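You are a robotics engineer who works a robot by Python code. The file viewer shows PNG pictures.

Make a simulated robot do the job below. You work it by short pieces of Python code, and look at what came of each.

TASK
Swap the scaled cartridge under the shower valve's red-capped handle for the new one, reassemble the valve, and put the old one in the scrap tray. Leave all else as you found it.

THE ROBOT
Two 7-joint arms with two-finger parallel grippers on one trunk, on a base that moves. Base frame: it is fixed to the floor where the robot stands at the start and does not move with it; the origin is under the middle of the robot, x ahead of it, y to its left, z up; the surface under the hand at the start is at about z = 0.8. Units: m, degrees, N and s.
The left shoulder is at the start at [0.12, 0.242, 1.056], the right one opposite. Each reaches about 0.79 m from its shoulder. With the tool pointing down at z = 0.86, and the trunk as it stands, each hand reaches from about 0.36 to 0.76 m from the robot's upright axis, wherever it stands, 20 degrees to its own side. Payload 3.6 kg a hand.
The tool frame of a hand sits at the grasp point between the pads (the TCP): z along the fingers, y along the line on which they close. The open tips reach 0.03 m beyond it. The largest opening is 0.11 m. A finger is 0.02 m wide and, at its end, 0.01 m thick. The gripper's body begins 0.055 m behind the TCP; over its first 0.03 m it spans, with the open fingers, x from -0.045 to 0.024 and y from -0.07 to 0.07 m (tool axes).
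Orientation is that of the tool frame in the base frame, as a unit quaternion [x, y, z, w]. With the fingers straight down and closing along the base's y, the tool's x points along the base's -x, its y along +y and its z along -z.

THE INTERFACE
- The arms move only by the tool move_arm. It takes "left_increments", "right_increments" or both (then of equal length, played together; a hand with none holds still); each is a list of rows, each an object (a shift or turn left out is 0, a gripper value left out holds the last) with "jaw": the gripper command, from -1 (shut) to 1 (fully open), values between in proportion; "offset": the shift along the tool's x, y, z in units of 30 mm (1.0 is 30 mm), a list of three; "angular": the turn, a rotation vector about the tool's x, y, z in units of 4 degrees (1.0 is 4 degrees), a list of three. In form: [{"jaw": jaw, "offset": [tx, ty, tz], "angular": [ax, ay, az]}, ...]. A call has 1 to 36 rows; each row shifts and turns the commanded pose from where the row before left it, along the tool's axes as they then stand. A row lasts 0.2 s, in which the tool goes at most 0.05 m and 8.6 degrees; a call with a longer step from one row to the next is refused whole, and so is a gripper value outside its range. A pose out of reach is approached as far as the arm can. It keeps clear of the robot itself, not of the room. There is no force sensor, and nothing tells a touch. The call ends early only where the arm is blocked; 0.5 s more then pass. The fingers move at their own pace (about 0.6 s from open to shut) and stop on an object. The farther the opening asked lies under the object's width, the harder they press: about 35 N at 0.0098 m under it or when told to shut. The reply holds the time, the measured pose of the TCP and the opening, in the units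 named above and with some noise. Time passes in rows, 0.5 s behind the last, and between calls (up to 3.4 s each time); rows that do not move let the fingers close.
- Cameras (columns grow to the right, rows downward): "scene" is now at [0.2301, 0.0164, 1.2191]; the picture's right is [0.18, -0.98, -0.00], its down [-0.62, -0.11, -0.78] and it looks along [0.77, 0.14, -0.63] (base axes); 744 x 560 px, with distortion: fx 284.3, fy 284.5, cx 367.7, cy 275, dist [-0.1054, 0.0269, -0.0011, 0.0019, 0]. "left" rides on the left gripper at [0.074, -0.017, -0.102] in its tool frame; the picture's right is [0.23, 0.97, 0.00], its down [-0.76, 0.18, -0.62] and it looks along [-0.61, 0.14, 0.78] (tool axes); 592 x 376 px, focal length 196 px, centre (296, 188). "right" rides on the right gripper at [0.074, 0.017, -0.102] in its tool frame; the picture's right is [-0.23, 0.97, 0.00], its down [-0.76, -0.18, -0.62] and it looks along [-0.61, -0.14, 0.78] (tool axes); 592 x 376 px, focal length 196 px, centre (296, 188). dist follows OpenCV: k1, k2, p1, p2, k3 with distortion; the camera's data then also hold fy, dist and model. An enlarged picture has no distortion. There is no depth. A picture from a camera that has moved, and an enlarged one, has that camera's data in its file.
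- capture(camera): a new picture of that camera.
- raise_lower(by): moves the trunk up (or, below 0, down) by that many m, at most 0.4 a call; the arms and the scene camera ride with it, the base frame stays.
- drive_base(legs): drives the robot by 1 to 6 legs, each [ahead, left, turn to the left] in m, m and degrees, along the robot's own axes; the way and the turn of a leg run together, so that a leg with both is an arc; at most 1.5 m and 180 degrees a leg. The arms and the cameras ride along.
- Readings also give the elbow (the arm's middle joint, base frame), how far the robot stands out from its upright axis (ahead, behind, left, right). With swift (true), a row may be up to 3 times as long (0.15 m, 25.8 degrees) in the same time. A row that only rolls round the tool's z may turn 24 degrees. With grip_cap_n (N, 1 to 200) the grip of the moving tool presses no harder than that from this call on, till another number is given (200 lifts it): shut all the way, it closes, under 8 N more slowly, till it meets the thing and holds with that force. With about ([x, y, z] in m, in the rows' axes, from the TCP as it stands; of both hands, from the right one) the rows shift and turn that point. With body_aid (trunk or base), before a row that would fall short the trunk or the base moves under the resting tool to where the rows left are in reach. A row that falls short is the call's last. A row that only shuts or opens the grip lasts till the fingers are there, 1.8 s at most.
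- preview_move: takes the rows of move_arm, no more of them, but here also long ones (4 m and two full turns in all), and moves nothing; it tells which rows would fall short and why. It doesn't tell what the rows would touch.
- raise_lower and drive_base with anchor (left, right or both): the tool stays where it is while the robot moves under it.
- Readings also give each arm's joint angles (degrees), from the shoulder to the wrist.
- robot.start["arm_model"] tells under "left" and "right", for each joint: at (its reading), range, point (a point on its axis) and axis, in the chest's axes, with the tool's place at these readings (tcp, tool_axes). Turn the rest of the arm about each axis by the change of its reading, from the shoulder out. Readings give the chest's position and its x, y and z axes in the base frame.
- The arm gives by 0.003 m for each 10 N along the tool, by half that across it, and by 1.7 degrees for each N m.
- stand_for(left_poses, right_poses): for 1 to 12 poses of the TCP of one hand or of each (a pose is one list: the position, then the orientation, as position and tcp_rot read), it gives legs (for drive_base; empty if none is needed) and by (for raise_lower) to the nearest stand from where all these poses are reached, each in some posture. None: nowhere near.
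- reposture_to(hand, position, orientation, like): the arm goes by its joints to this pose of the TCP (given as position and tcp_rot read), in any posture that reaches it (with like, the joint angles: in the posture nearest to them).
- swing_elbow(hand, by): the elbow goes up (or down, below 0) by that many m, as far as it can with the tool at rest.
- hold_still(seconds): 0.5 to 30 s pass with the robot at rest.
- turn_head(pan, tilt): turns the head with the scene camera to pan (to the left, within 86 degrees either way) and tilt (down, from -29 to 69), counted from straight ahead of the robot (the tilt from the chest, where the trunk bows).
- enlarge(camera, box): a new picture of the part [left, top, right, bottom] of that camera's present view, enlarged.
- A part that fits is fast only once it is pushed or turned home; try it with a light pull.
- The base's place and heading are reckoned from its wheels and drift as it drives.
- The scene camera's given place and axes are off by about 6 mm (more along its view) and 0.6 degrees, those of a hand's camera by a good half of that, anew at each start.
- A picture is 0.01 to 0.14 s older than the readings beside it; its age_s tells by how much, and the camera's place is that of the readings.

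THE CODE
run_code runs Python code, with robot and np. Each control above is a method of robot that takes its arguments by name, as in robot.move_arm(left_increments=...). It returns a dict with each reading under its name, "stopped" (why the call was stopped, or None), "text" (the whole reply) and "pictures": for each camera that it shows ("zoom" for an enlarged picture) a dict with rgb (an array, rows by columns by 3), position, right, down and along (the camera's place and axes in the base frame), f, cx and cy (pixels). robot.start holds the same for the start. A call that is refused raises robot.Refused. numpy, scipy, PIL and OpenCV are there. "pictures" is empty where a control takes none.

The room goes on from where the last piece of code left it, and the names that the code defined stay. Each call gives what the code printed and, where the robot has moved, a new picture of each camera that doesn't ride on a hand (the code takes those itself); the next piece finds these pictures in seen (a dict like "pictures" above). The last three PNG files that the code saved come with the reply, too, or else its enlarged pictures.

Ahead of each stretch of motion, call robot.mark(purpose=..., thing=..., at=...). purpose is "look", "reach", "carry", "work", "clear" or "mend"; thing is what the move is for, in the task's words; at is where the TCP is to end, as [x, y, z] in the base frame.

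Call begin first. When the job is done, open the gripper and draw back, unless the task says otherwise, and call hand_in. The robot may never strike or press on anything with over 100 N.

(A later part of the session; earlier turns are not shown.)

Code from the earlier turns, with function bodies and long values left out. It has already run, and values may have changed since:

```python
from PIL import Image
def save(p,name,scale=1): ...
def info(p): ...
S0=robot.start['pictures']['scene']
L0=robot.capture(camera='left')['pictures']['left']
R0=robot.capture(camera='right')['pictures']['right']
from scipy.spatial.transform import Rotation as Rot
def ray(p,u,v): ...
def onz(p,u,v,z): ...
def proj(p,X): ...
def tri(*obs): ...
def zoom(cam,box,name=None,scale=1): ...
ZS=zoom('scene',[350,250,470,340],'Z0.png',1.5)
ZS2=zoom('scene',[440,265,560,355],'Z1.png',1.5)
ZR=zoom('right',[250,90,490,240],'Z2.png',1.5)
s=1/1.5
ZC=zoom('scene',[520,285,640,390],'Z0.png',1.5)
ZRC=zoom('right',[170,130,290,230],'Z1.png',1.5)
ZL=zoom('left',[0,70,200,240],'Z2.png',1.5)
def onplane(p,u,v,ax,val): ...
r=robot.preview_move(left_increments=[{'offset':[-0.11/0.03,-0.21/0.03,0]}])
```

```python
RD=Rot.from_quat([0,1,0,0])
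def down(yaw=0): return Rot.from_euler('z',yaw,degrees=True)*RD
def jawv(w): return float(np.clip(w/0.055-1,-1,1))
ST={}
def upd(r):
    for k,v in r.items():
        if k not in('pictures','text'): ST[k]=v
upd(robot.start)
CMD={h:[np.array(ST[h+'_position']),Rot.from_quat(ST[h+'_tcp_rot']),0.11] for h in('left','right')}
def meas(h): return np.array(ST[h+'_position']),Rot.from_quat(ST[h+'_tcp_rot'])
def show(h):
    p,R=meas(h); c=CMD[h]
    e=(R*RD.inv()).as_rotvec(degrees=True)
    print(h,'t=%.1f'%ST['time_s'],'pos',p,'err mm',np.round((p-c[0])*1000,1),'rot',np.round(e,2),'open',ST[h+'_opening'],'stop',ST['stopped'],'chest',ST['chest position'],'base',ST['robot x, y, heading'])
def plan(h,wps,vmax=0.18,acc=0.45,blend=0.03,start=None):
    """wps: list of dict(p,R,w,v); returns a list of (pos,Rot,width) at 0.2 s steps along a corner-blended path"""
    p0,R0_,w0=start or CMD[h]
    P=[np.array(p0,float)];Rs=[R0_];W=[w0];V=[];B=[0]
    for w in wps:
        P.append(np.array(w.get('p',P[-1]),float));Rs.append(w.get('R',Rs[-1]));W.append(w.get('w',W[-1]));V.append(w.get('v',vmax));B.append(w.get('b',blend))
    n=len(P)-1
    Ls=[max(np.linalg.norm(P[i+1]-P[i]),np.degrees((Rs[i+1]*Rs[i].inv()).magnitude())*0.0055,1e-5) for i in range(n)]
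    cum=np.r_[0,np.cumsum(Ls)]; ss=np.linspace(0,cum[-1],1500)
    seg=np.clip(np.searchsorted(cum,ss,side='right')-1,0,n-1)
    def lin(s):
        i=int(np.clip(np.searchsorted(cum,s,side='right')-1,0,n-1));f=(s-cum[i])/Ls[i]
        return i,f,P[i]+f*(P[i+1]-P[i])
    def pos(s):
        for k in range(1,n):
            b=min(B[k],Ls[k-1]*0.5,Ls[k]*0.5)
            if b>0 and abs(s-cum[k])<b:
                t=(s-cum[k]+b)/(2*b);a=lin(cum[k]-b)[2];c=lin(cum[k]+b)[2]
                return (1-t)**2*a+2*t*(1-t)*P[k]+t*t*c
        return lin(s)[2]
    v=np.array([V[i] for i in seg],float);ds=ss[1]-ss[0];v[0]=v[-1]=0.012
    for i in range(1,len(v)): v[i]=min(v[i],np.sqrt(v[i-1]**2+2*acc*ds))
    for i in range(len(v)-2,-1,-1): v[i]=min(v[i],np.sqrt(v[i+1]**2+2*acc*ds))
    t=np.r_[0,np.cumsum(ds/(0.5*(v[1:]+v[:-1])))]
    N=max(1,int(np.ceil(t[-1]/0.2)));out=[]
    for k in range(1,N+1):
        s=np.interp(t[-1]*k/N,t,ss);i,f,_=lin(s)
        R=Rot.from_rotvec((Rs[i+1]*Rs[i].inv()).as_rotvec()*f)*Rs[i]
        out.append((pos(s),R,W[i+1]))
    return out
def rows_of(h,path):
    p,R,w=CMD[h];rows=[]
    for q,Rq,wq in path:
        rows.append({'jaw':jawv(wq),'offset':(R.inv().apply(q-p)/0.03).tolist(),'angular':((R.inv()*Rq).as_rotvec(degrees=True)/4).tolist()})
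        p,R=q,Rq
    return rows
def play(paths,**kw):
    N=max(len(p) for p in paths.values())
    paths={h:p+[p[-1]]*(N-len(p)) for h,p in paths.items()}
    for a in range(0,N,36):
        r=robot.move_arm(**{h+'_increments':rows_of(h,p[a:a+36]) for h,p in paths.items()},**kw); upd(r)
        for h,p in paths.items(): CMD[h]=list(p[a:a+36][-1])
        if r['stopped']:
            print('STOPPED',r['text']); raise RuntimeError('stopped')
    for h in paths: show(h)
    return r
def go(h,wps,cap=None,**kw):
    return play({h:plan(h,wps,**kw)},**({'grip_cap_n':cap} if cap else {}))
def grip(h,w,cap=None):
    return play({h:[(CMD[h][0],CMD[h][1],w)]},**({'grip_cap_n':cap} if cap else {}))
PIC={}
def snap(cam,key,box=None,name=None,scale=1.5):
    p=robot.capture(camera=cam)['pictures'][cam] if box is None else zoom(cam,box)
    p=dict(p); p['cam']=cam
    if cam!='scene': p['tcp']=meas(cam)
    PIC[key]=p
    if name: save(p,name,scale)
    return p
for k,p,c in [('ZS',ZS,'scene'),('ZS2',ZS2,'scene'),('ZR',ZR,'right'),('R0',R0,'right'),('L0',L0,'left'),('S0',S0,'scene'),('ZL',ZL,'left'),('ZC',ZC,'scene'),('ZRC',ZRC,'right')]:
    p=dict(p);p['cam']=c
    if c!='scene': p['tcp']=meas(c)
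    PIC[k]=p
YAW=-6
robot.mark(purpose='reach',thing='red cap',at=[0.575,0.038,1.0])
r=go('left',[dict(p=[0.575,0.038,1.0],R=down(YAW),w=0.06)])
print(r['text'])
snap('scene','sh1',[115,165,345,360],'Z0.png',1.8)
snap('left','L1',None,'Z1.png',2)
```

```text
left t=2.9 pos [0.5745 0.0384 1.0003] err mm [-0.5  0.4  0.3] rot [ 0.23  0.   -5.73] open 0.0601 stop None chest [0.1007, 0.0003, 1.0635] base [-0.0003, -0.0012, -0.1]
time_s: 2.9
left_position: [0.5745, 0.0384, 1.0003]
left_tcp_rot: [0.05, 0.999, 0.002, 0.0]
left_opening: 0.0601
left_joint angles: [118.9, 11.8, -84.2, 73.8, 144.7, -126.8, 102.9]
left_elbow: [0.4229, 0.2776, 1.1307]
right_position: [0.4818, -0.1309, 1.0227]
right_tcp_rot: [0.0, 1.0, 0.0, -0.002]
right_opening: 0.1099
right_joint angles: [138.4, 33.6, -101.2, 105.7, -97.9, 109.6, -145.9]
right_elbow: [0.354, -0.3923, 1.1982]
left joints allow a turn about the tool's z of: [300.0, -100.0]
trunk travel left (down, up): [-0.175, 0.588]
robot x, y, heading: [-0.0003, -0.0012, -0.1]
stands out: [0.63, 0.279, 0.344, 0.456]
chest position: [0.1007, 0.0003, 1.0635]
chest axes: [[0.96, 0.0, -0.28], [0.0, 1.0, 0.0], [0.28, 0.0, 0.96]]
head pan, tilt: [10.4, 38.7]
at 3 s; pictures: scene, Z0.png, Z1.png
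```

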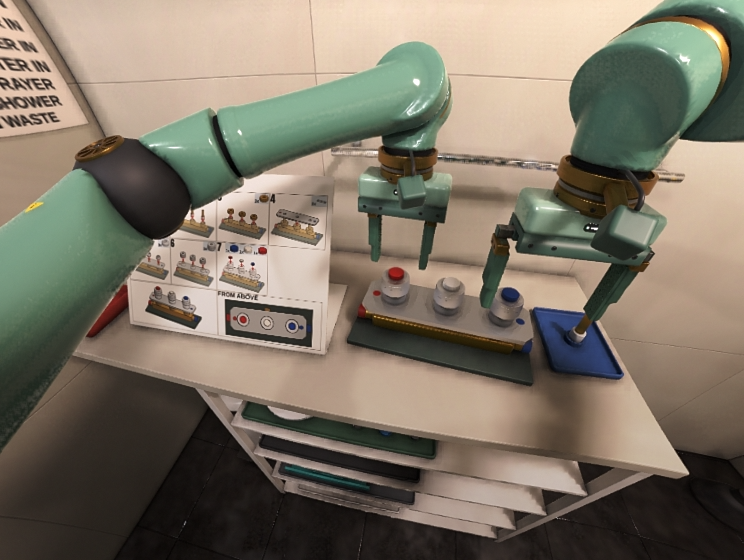

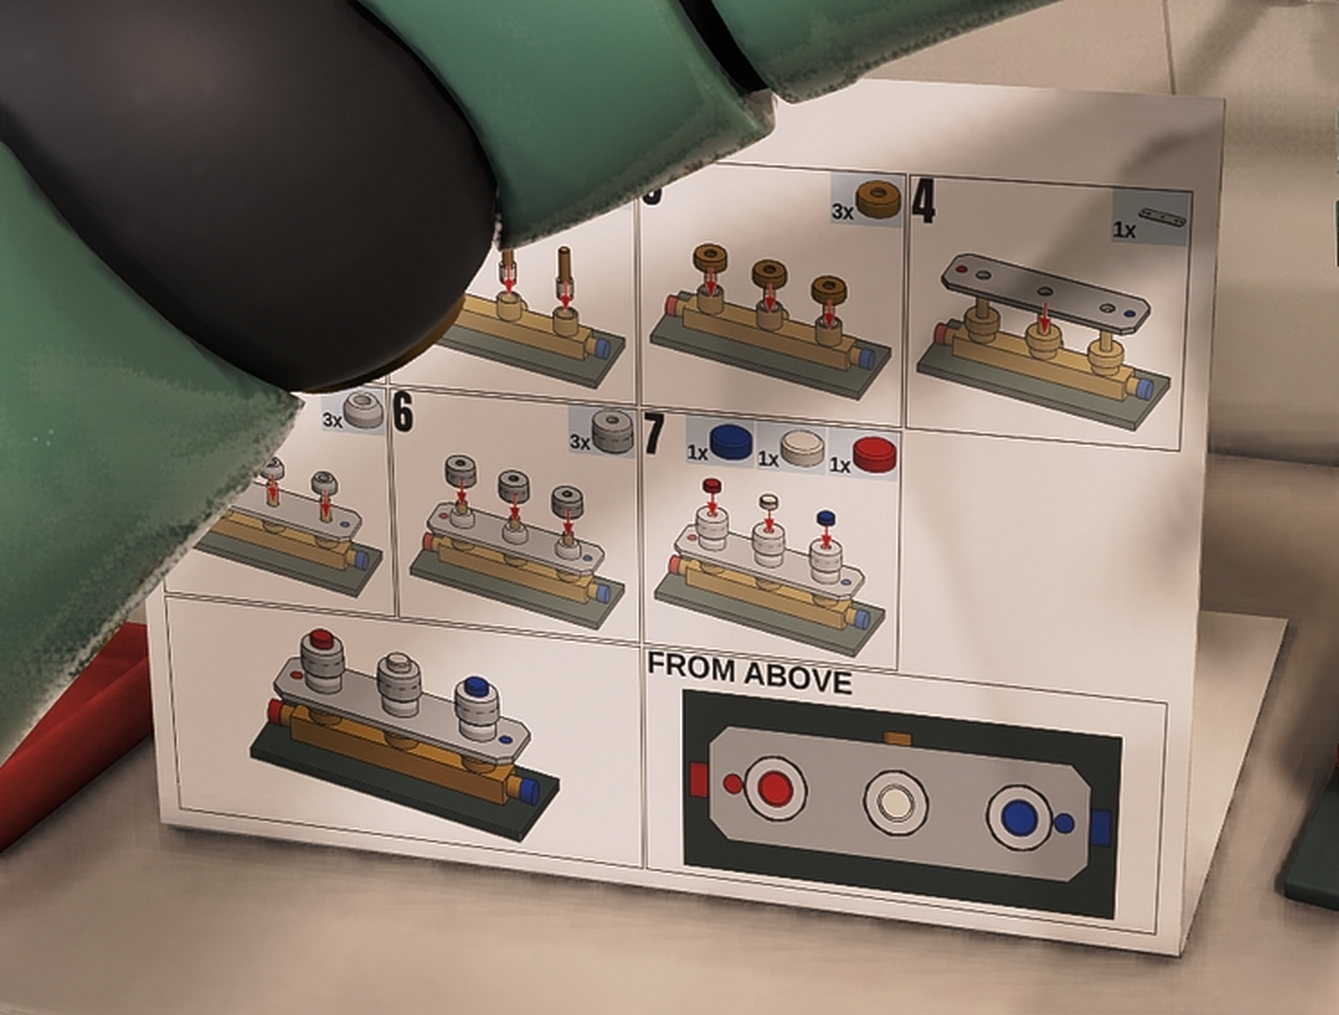

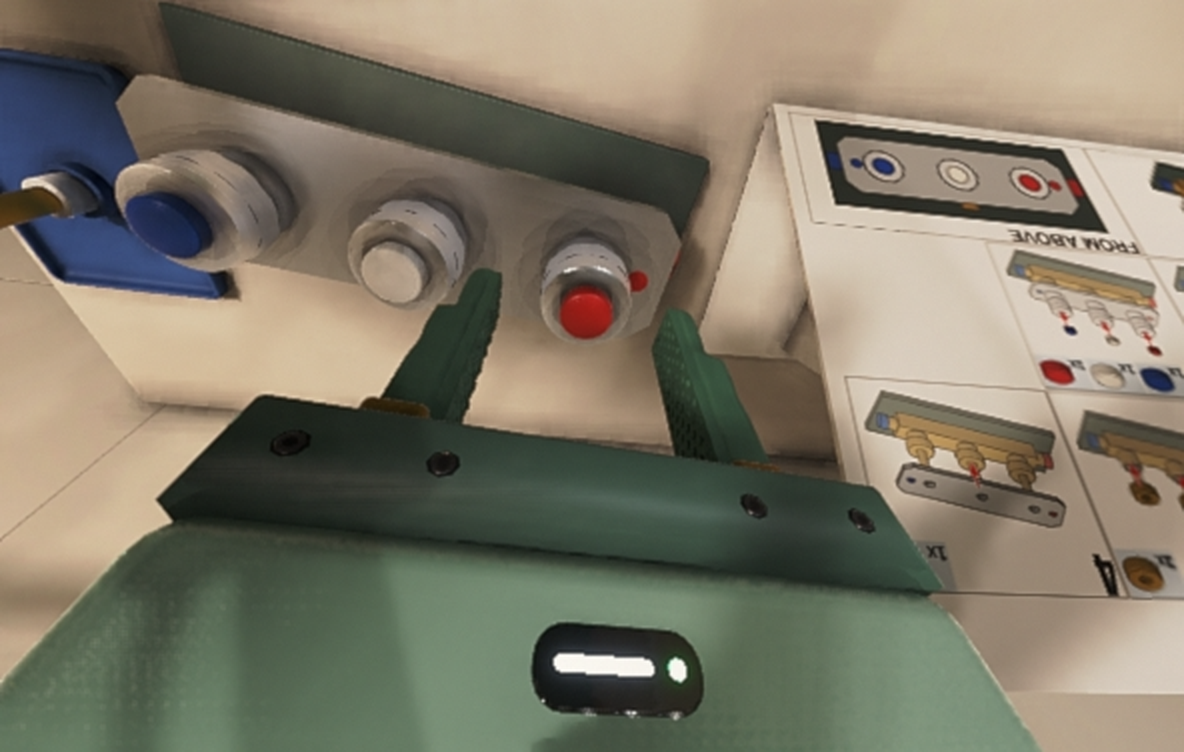

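```python
snap('scene','a',[195,190,330,252],'Z0.png',1.8)
snap('scene','b',[140,234,275,296],'Z1.png',1.8)
snap('scene','c',[140,278,325,350],'Z2.png',1.8)
```

```text
at 3 s; pictures: Z0.png, Z1.png, Z2.png
```

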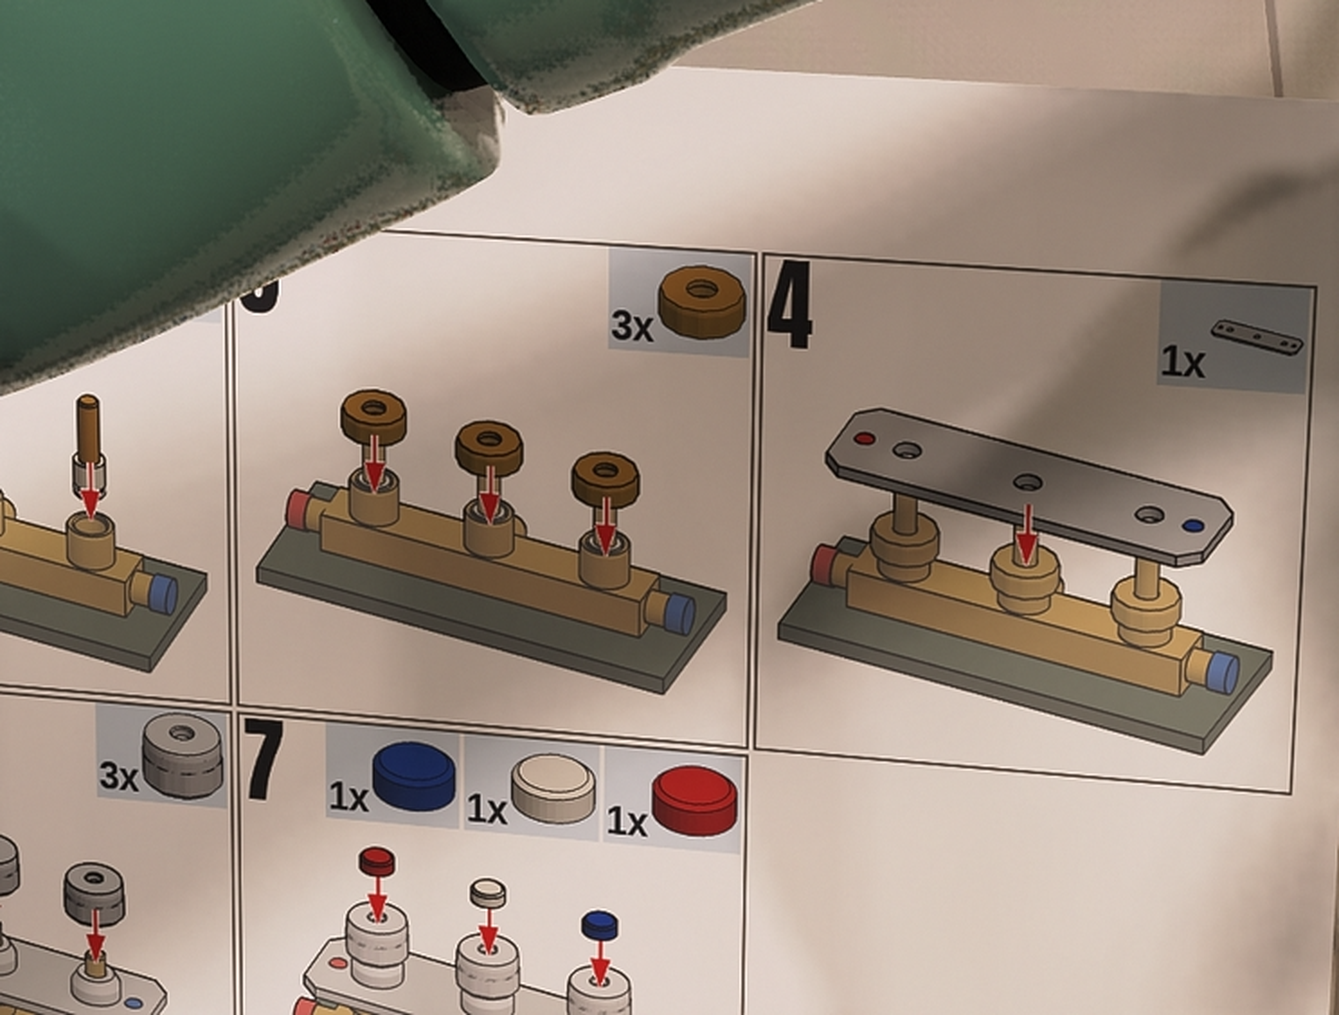

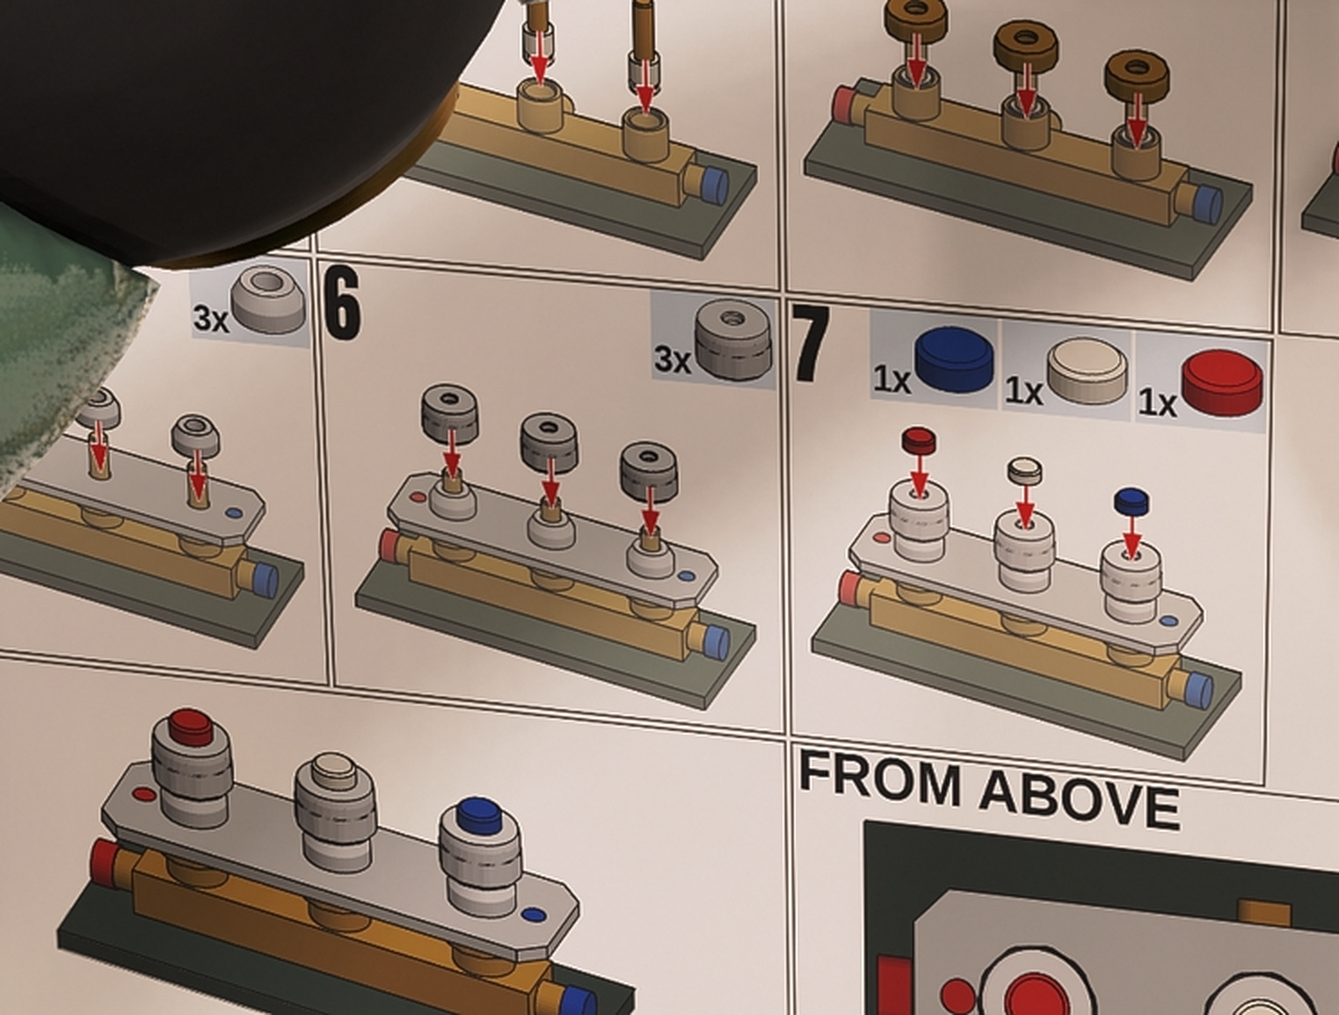

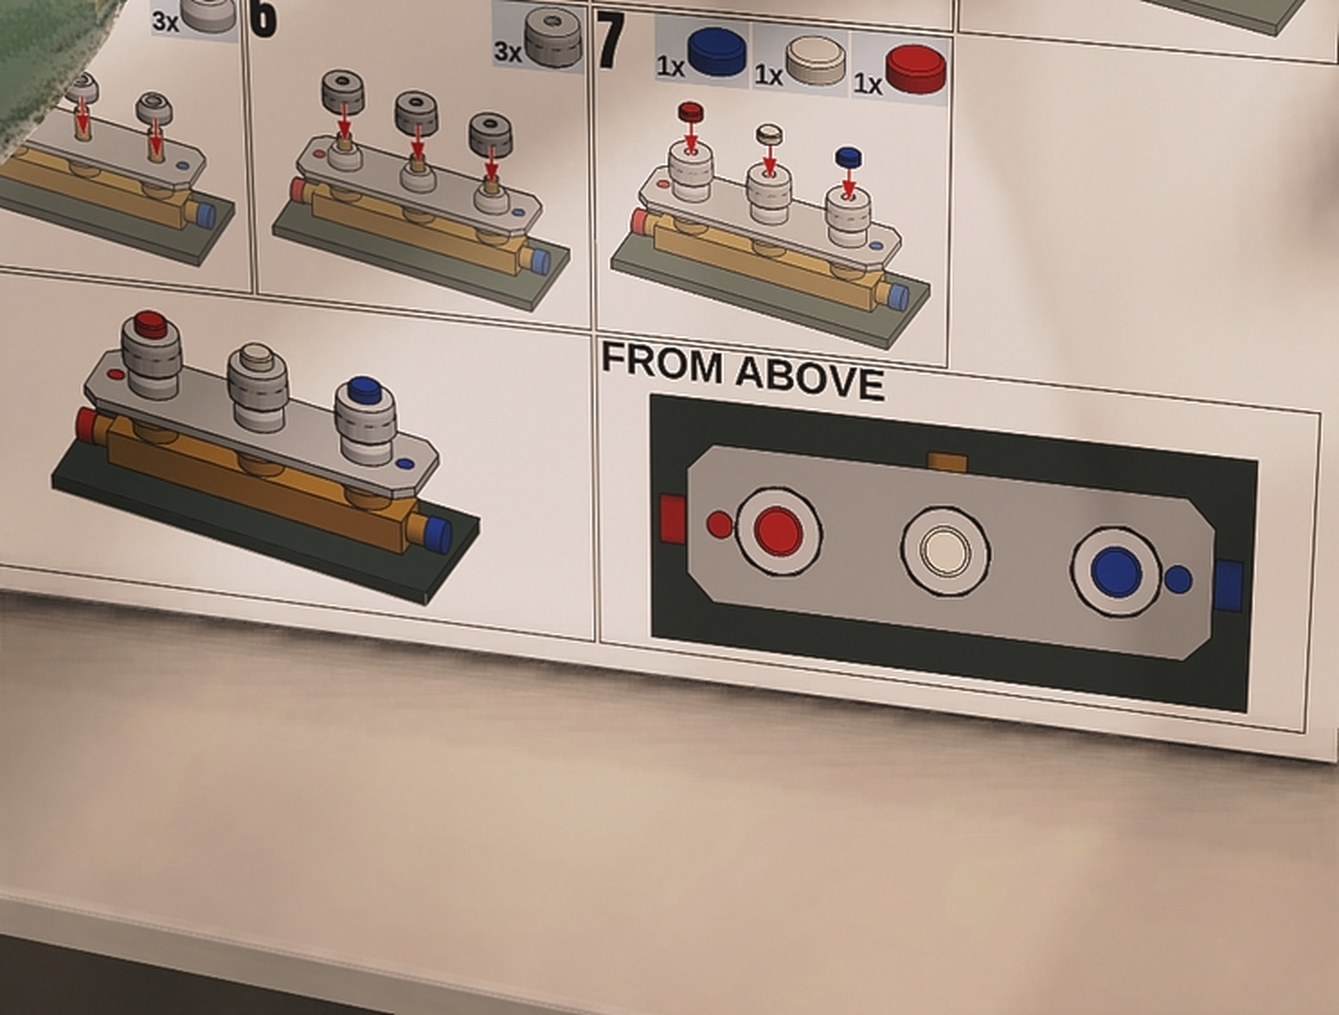

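```python
snap('left','L1a',[160,70,360,197],'Z0.png',2)
snap('left','L1b',[30,0,250,140],'Z1.png',2)
snap('scene','S1a',[340,170,480,300],'Z2.png',1.6)
for k in ['L1a','L1b','S1a']: print(info({a:b for a,b in PIC[k].items() if a not in('tcp',)}),PIC[k]['rgb'].shape)
```

```text
{'position': [0.498, 0.0282, 1.1026], 'right': [-0.1293, 0.9916, 0.0039], 'down': [0.7758, 0.0987, 0.6231], 'along': [0.6176, 0.0837, -0.7821], 'f': 581.0, 'cx': 402.6, 'cy': 349.3, 'age_s': 0.09, 'cam': 'left'} (376, 592, 3)
{'position': [0.498, 0.0282, 1.1026], 'right': [-0.1293, 0.9916, 0.0039], 'down': [0.7758, 0.0987, 0.6231], 'along': [0.6176, 0.0837, -0.7821], 'f': 527.1, 'cx': 715.0, 'cy': 504.9, 'age_s': 0.09, 'cam': 'left'} (376, 592, 3)
{'position': [0.2294, 0.0163, 1.2208], 'right': [0.1809, -0.9835, -0.0002], 'down': [-0.6155, -0.1131, -0.78], 'along': [0.7671, 0.1412, -0.6258], 'f': 1204.2, 'cx': 187.4, 'cy': 456.7, 'age_s': 0.074, 'cam': 'scene'} (564, 744, 3)
at 3 s; pictures: Z0.png, Z1.png, Z2.png
```

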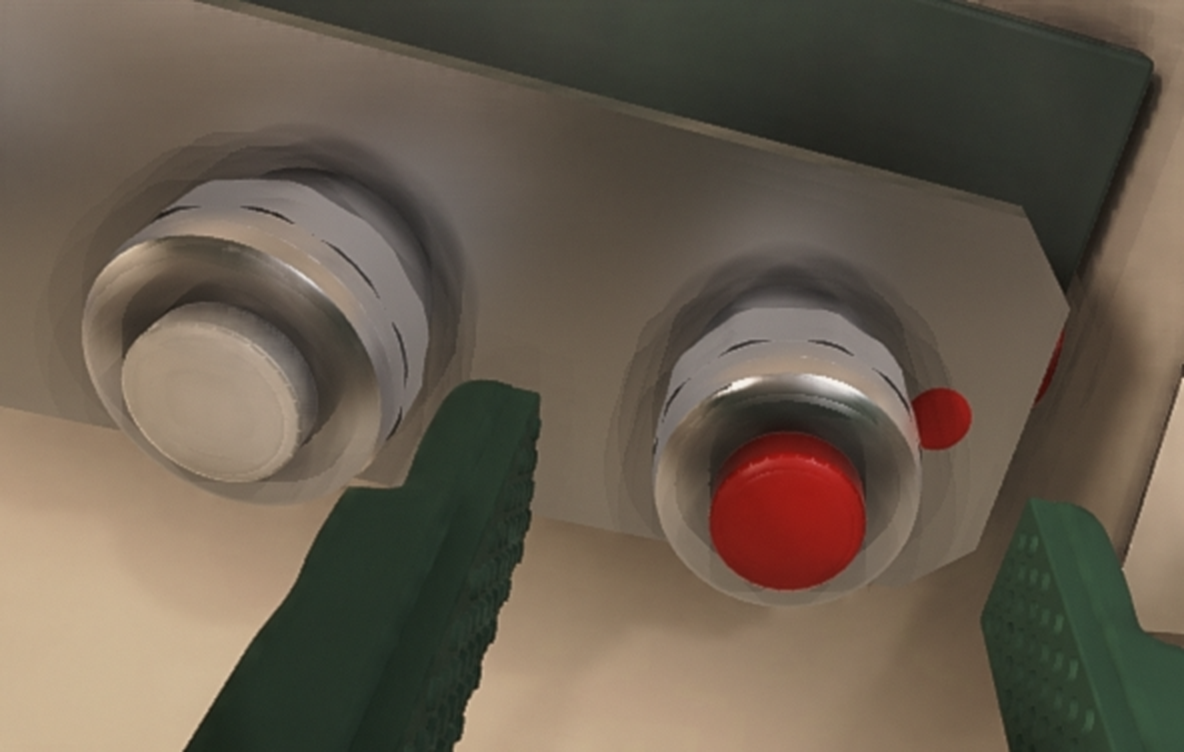

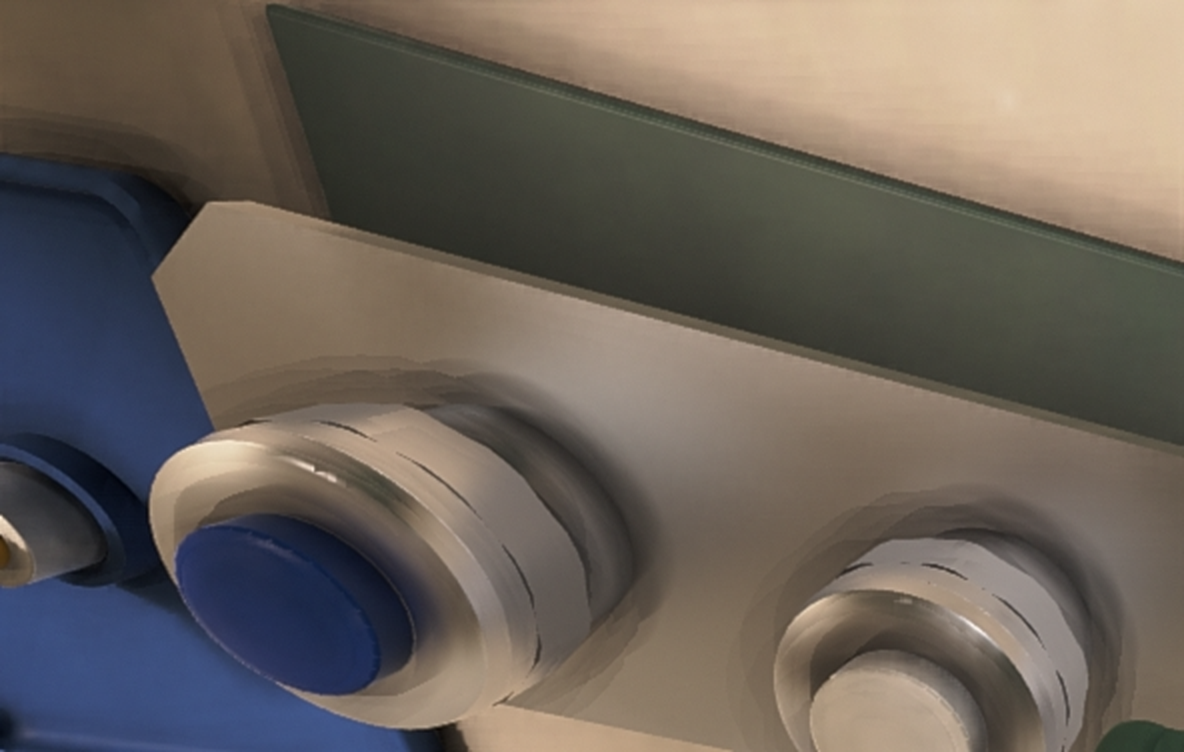

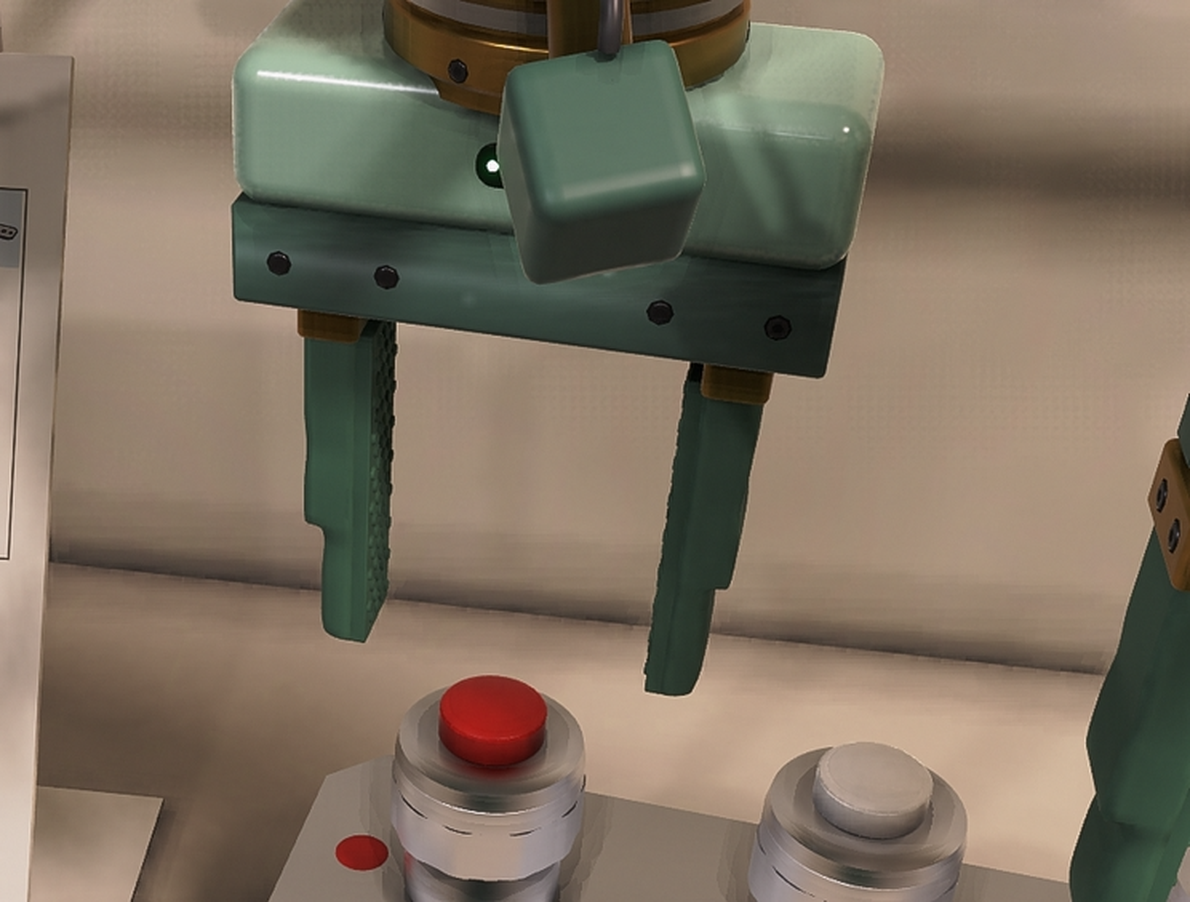

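```python
snap('scene','S1b',[470,190,680,350],'Z0.png',1.6)
snap('right','R1a',[130,110,480,290],'Z1.png',2)
snap('left','L1c',[370,30,570,157],'Z2.png',2)
```

```text
at 3 s; pictures: Z0.png, Z1.png, Z2.png
```

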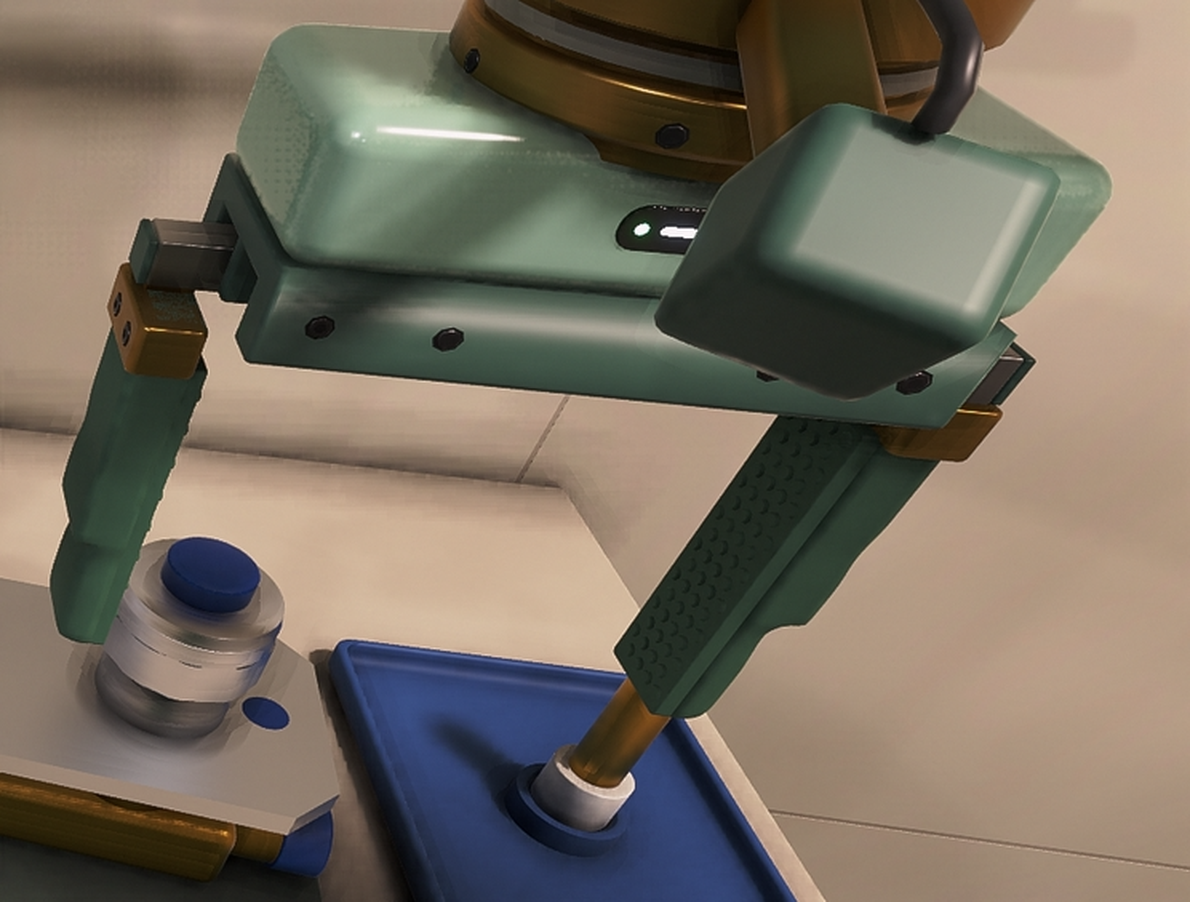

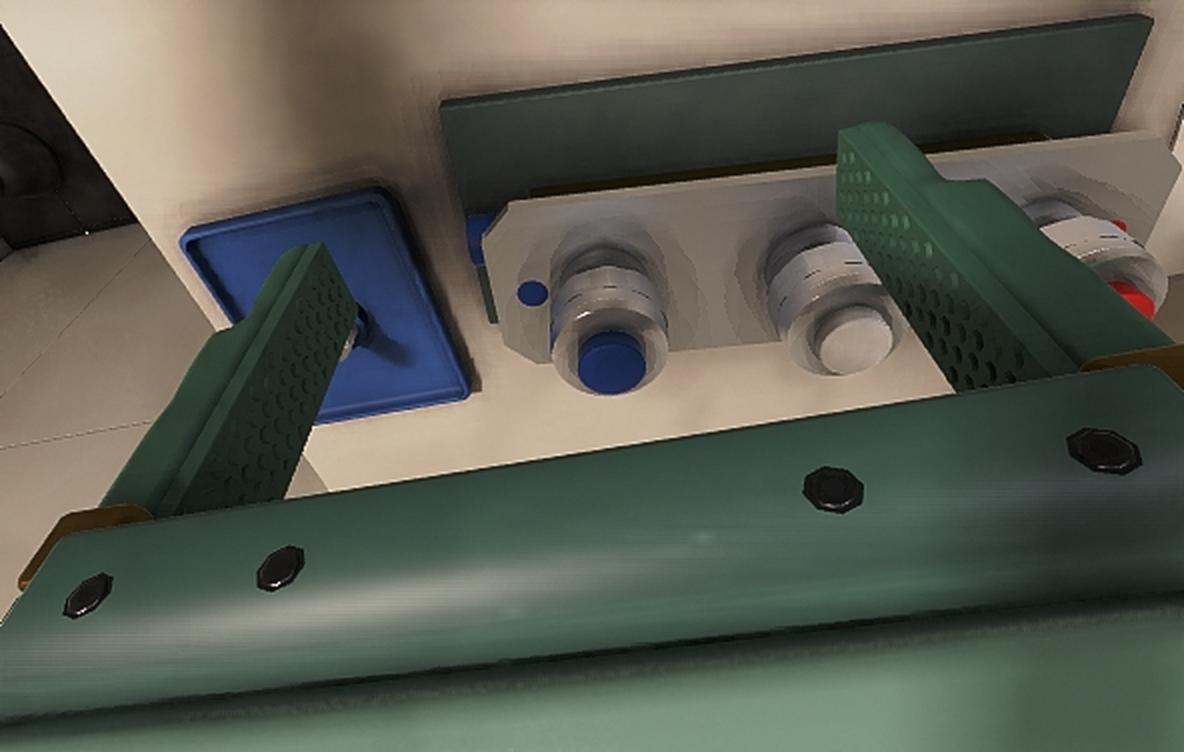

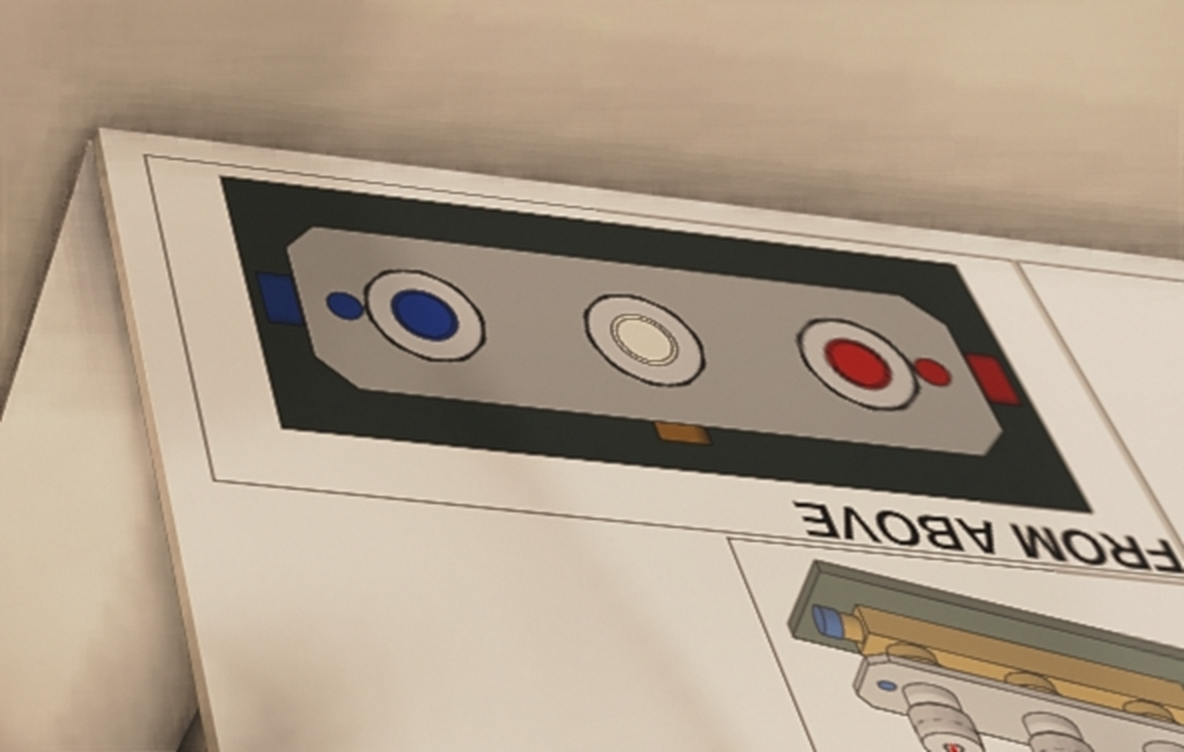

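```python
from scipy.optimize import least_squares
OBS=[]
def add(key,scale,**pts):
    for n,(u,v) in pts.items(): OBS.append((key,n,u/scale,v/scale,scale))
add('ZS',1.5,capR=(425,203),capW=(943,300),dotR=(247,398),FL1=(165,545),FL2=(117,475),BL2=(199,293))
add('ZS2',1.5,capB=(643,257),capW=(108,160),dotB=(733,515),FR1=(776,698),FR2=(862,656),BR2=(817,430))
add('ZC',1.5,dotB=(52,273),FR2=(160,393))
add('ZR',1.5,capB=(225,403),capW=(492,378),dotB=(139,321),FR1=(113,232),FR2=(84,262),FL1=(824,151),FL2=(849,183))
add('ZRC',1.5,dotB=(768,257),FR2=(684,166),BR2=(721,343))
add('L1a',2,capR=(787,522),capW=(211,398),dotR=(940,419),FL1=(1021,206),FL2=(1068,305),BL2=(975,550),t_np=(1031,499),t_fp=(982,620),t_nm=(540,393))
add('L1b',2,capB=(277,611),FR1=(207,203),FR2=(152,276))
add('S1a',1.6,capR=(493,707),capW=(876,781),dotR=(362,853),BL2=(327,775),lb_p2=(279,263),lb_p1=(386,277),lb_m1=(660,312),lb_m2=(778,328),lt_np=(363,641),lt_nm=(645,690))
add('L1',2,b_m2=(290,443),b_m1=(443,463),b_p1=(753,506),b_p2=(861,520))
add('S1b',1.6,rb_p2=(320,327),rb_p1=(448,339),rb_m2=(913,381),rt_fm=(614,651),rt_nm=(651,713),dotB=(266,713))
add('R1a',2,b_m2=(88,595),b_m1=(280,568),b_p1=(833,490),b_p2=(1104,451),t_np=(838,130),t_fp=(837,219),t_nm=(322,242),t_fm=(357,308),dotB=(533,293))
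add('c',1.8,sTL=(650,394),sTR=(1258,461),sBR=(1247,712),sBL=(651,636),sdotR=(719,524),sdotB=(1178,579))
add('L1c',2,sBR=(220,177),sTR=(281,428),sBL=(955,265),sTL=(1093,513),sdotB=(345,305),sdotR=(933,372))
add('L0',2,sBR=(458,260),sTR=(439,337),sBL=(670,297),sTL=(669,372),sdotB=(477,302),sdotR=(644,330))
add('ZL',1.5,sBR=(763,198),sTR=(727,329),sdotB=(791,268))
add('R0',2,sBR=(1056,119),sTR=(1119,196),sdotB=(1123,146))
HP={'left':(*meas('left'),0.0601),'right':(*meas('right'),0.1099)}
CAL={c:np.zeros(6) for c in('scene','left','right')}
def cor(p,cal=None):
    c=(cal or CAL)[p['cam']]
    M=np.array([p['right'],p['down'],p['along']]).T
    U,_,Vt=np.linalg.svd(M);M=U@Vt
    M2=M@Rot.from_rotvec(c[3:]).as_matrix()
    q=dict(p);q['position']=np.array(p['position'])+M@c[:3];q['right'],q['down'],q['along']=M2.T
    return q
def valve_pts(g):
    cx,cy,yaw,zp,pitch,zc,dd,hl,hw,ch=g
    Rz=Rot.from_euler('z',yaw)
    f=lambda a,b,z: np.r_[Rz.apply([a,b,0])[:2]+[cx,cy],z]
    return dict(capR=f(0,pitch,zc),capW=f(0,0,zc),capB=f(0,-pitch,zc),dotR=f(0,dd,zp),dotB=f(0,-dd,zp),
      FL1=f(-hw,hl-ch,zp),FL2=f(-hw+ch,hl,zp),BL2=f(hw-ch,hl,zp),FR1=f(-hw,-hl+ch,zp),FR2=f(-hw+ch,-hl,zp),BR2=f(hw-ch,-hl,zp))
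free=['sTL','sTR','sBR','sBL','sdotR','sdotB']
def toolpt(n,t,w):
    xb,zb,y1,y2,tx,tz,dy=t
    if n[0]=='b': return np.array([xb,(1 if n[2]=='p' else -1)*(y1 if n[3]=='1' else y2),zb])
    return np.array([tx if n[2]=='n' else -tx,(1 if n[3]=='p' else -1)*(w/2+dy),tz])
def unpack(x):
    cal={c:x[6*i:6*i+6] for i,c in enumerate(('scene','left','right'))}
    return cal,x[18:28],x[28:35],{n:x[35+3*i:38+3*i] for i,n in enumerate(free)}
def res(x,verbose=False):
    cal,g,t,F=unpack(x);W=valve_pts(g);W.update(F);out=[];C={}
    for key,n,u,v,sc in OBS:
        if key not in C: C[key]=cor(PIC[key],cal)
        p=C[key]
        if n in W: X=W[n]
        else:
            h,m=(p['cam'],n) if n[1]=='_' else ({'l':'left','r':'right'}[n[0]],n[1:])
            X=HP[h][0]+HP[h][1].apply(toolpt(m,t,HP[h][2]))
        e=proj(p,X)-[u,v];d=np.linalg.norm(X-p['position'])
        sig=np.hypot(1.5/sc,0.0003/d*p['f']*(0.3 if n[1]=='_' else 1))*(2 if 'cap' in n or 't_' in n else 1)
        out+=list(e/sig)
        if verbose and np.abs(e/sig).max()>1.5: print(key,n,np.round(e*sc,1),np.round(e/sig,1))
    for c in cal: 
        k=1 if c=='scene' else 0.6
        out+=list(cal[c][:3]/(0.005*k))+list(cal[c][3:]/np.radians(0.5*k))
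    out+=[(t[5]-0.03)/0.001,(t[4]-0.01)/0.002,t[6]/0.001]
    return np.array(out)
x0=np.r_[np.zeros(18),[0.575,-0.05,-0.1,0.885,0.087,0.94,0.118,0.135,0.04,0.012],[0.024,-0.063,0.03,0.055,0.01,0.03,0],np.tile([0.53,0.22,0.84],len(free))]
sol=least_squares(res,x0,x_scale=0.01,loss='soft_l1')
cal,G,TT,F=unpack(sol.x);res(sol.x,True)
sd=np.sqrt(np.diag(np.linalg.inv(sol.jac.T@sol.jac)))
print('cost',sol.cost,len(sol.fun))
for c in cal: print(c,cal[c][:3]*1000,np.degrees(cal[c][3:]))
print('G',G,np.degrees(G[2]),'\nsd',sd[18:28]);print('T',TT);print(valve_pts(G))
CAL.update(cal)
```

```text
ZS2 FR1 [6.9 1.1] [3.3 0.5]
ZS2 BR2 [-4.  -0.8] [-2.  -0.4]
ZR FR1 [ 0.  -3.6] [ 0.  -2.1]
ZR FR2 [-1.3  3.5] [-0.8  2.1]
ZRC FR2 [-1.2  6.4] [-0.6  3.4]
L1a FL1 [3.7 7.2] [1.8 3.4]
L1b FR1 [ 1.8 -3.4] [ 1.  -1.9]
R1a t_fp [-0.9 -5.5] [-0.3 -1.8]
L0 sTL [0.8 2.6] [0.5 1.7]
cost 33.187179847052164 199
scene [-3.8163  2.2878 -1.9061] [ 0.2761 -0.27   -0.1344]
left [2.356  1.3913 1.7796] [-0.0705  0.3971  0.204 ]
right [-4.3955 -0.0611  3.3438] [-0.1844  0.0587  0.1768]
G [ 0.586  -0.0472 -0.1095  0.8792  0.0902  0.9344  0.1221  0.1395  0.0424  0.0143] -6.274933148356747 
sd [0.0007 0.0003 0.0016 0.0013 0.0004 0.0013 0.0003 0.0003 0.0003 0.0003]
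T [ 0.0233 -0.0641  0.0253  0.0461  0.0097  0.0297  0.001 ]
{'capR': array([0.5959, 0.0425, 0.9344]), 'capW': array([ 0.586 , -0.0472,  0.9344]), 'capB': array([ 0.5762, -0.1369,  0.9344]), 'dotR': array([0.5994, 0.0742, 0.8792]), 'dotB': array([ 0.5727, -0.1685,  0.8792]), 'FL1': array([0.5575, 0.0819, 0.8792]), 'FL2': array([0.5733, 0.0945, 0.8792]), 'BL2': array([0.6293, 0.0884, 0.8792]), 'FR1': array([ 0.5302, -0.167 ,  0.8792]), 'FR2': array([ 0.5428, -0.1827,  0.8792]), 'BR2': array([ 0.5988, -0.1889,  0.8792])}
at 3 s; pictures: none, as the robot has not moved
```

```python
from PIL import ImageDraw
VP=valve_pts(G); YAW=np.degrees(G[2])
AX={k:VP['cap'+k][:2].copy() for k in 'RWB'}
def overlay(key,circles=(),name='O.png',scale=1.5,lines=(),crop=None):
    p=cor(PIC[key]);im=Image.fromarray(p['rgb']);im=im.resize((int(im.width*scale),int(im.height*scale)),Image.LANCZOS);d=ImageDraw.Draw(im)
    cols=['lime','yellow','cyan','magenta','red','white','orange']
    a=np.linspace(0,2*np.pi,61)
    for i,(c,z,r) in enumerate(circles):
        q=proj(p,np.c_[c[0]+r*np.cos(a),c[1]+r*np.sin(a),np.full_like(a,z)])*scale
        for u,v in q: d.ellipse([u-1,v-1,u+1,v+1],fill=cols[i%7])
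    for L in lines:
        q=proj(p,L)*scale;d.line([tuple(x) for x in q],fill='lime')
    if crop: im=im.crop(crop)
    im.save(name)
def circs(c): return [(c,0.9344,0.012),(c,0.9244,0.0225),(c,0.897,0.023),(c,0.8792,0.019)]
overlay('ZS',circs(AX['R'])+circs(AX['W']),'Z0.png')
overlay('L1a',circs(AX['R'])+circs(AX['W']),'Z1.png',2)
overlay('L1b',circs(AX['B']),'Z2.png',2)
for n,(k,u,v) in dict(tFR=('S0',691,475),tFL=('S0',0,333),bFR=('S0',533,385),bFL=('S0',347,343),sheet=('S0',325,354)).items(): print(n,onz(cor(PIC[k]),u,v,0.8))
print(tri((cor(PIC['S0']),691,475),(cor(PIC['R0']),120,80)))
print('base FR',tri((cor(PIC['ZC']),168/1.5,743/1.5),(cor(PIC['ZR']),38/1.5,118/1.5),(cor(PIC['L1b']),267/2,12/2)))
print('sheet',tri((cor(PIC['sh1']),1180/1.8,955/1.8),(cor(PIC['L1c']),99/2,128/2),(cor(PIC['L0']),429/2,242/2)))
```

```text
tFR [ 0.4041 -0.3794  0.8   ]
tFL [0.4132 0.8287 0.8   ]
bFR [ 0.5086 -0.2023  0.8   ]
bFL [0.5407 0.1182 0.8   ]
sheet [0.5095 0.1507 0.8   ]
(array([ 0.4059, -0.3828,  0.7959]), [0.0003, 0.0003])
base FR (array([ 0.5054, -0.1974,  0.813 ]), [0.0003, 0.0004, 0.0003])
sheet (array([0.5046, 0.1488, 0.8059]), [0.0004, 0.0003, 0.0003])
at 3 s; pictures: Z0.png, Z1.png, Z2.png
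```

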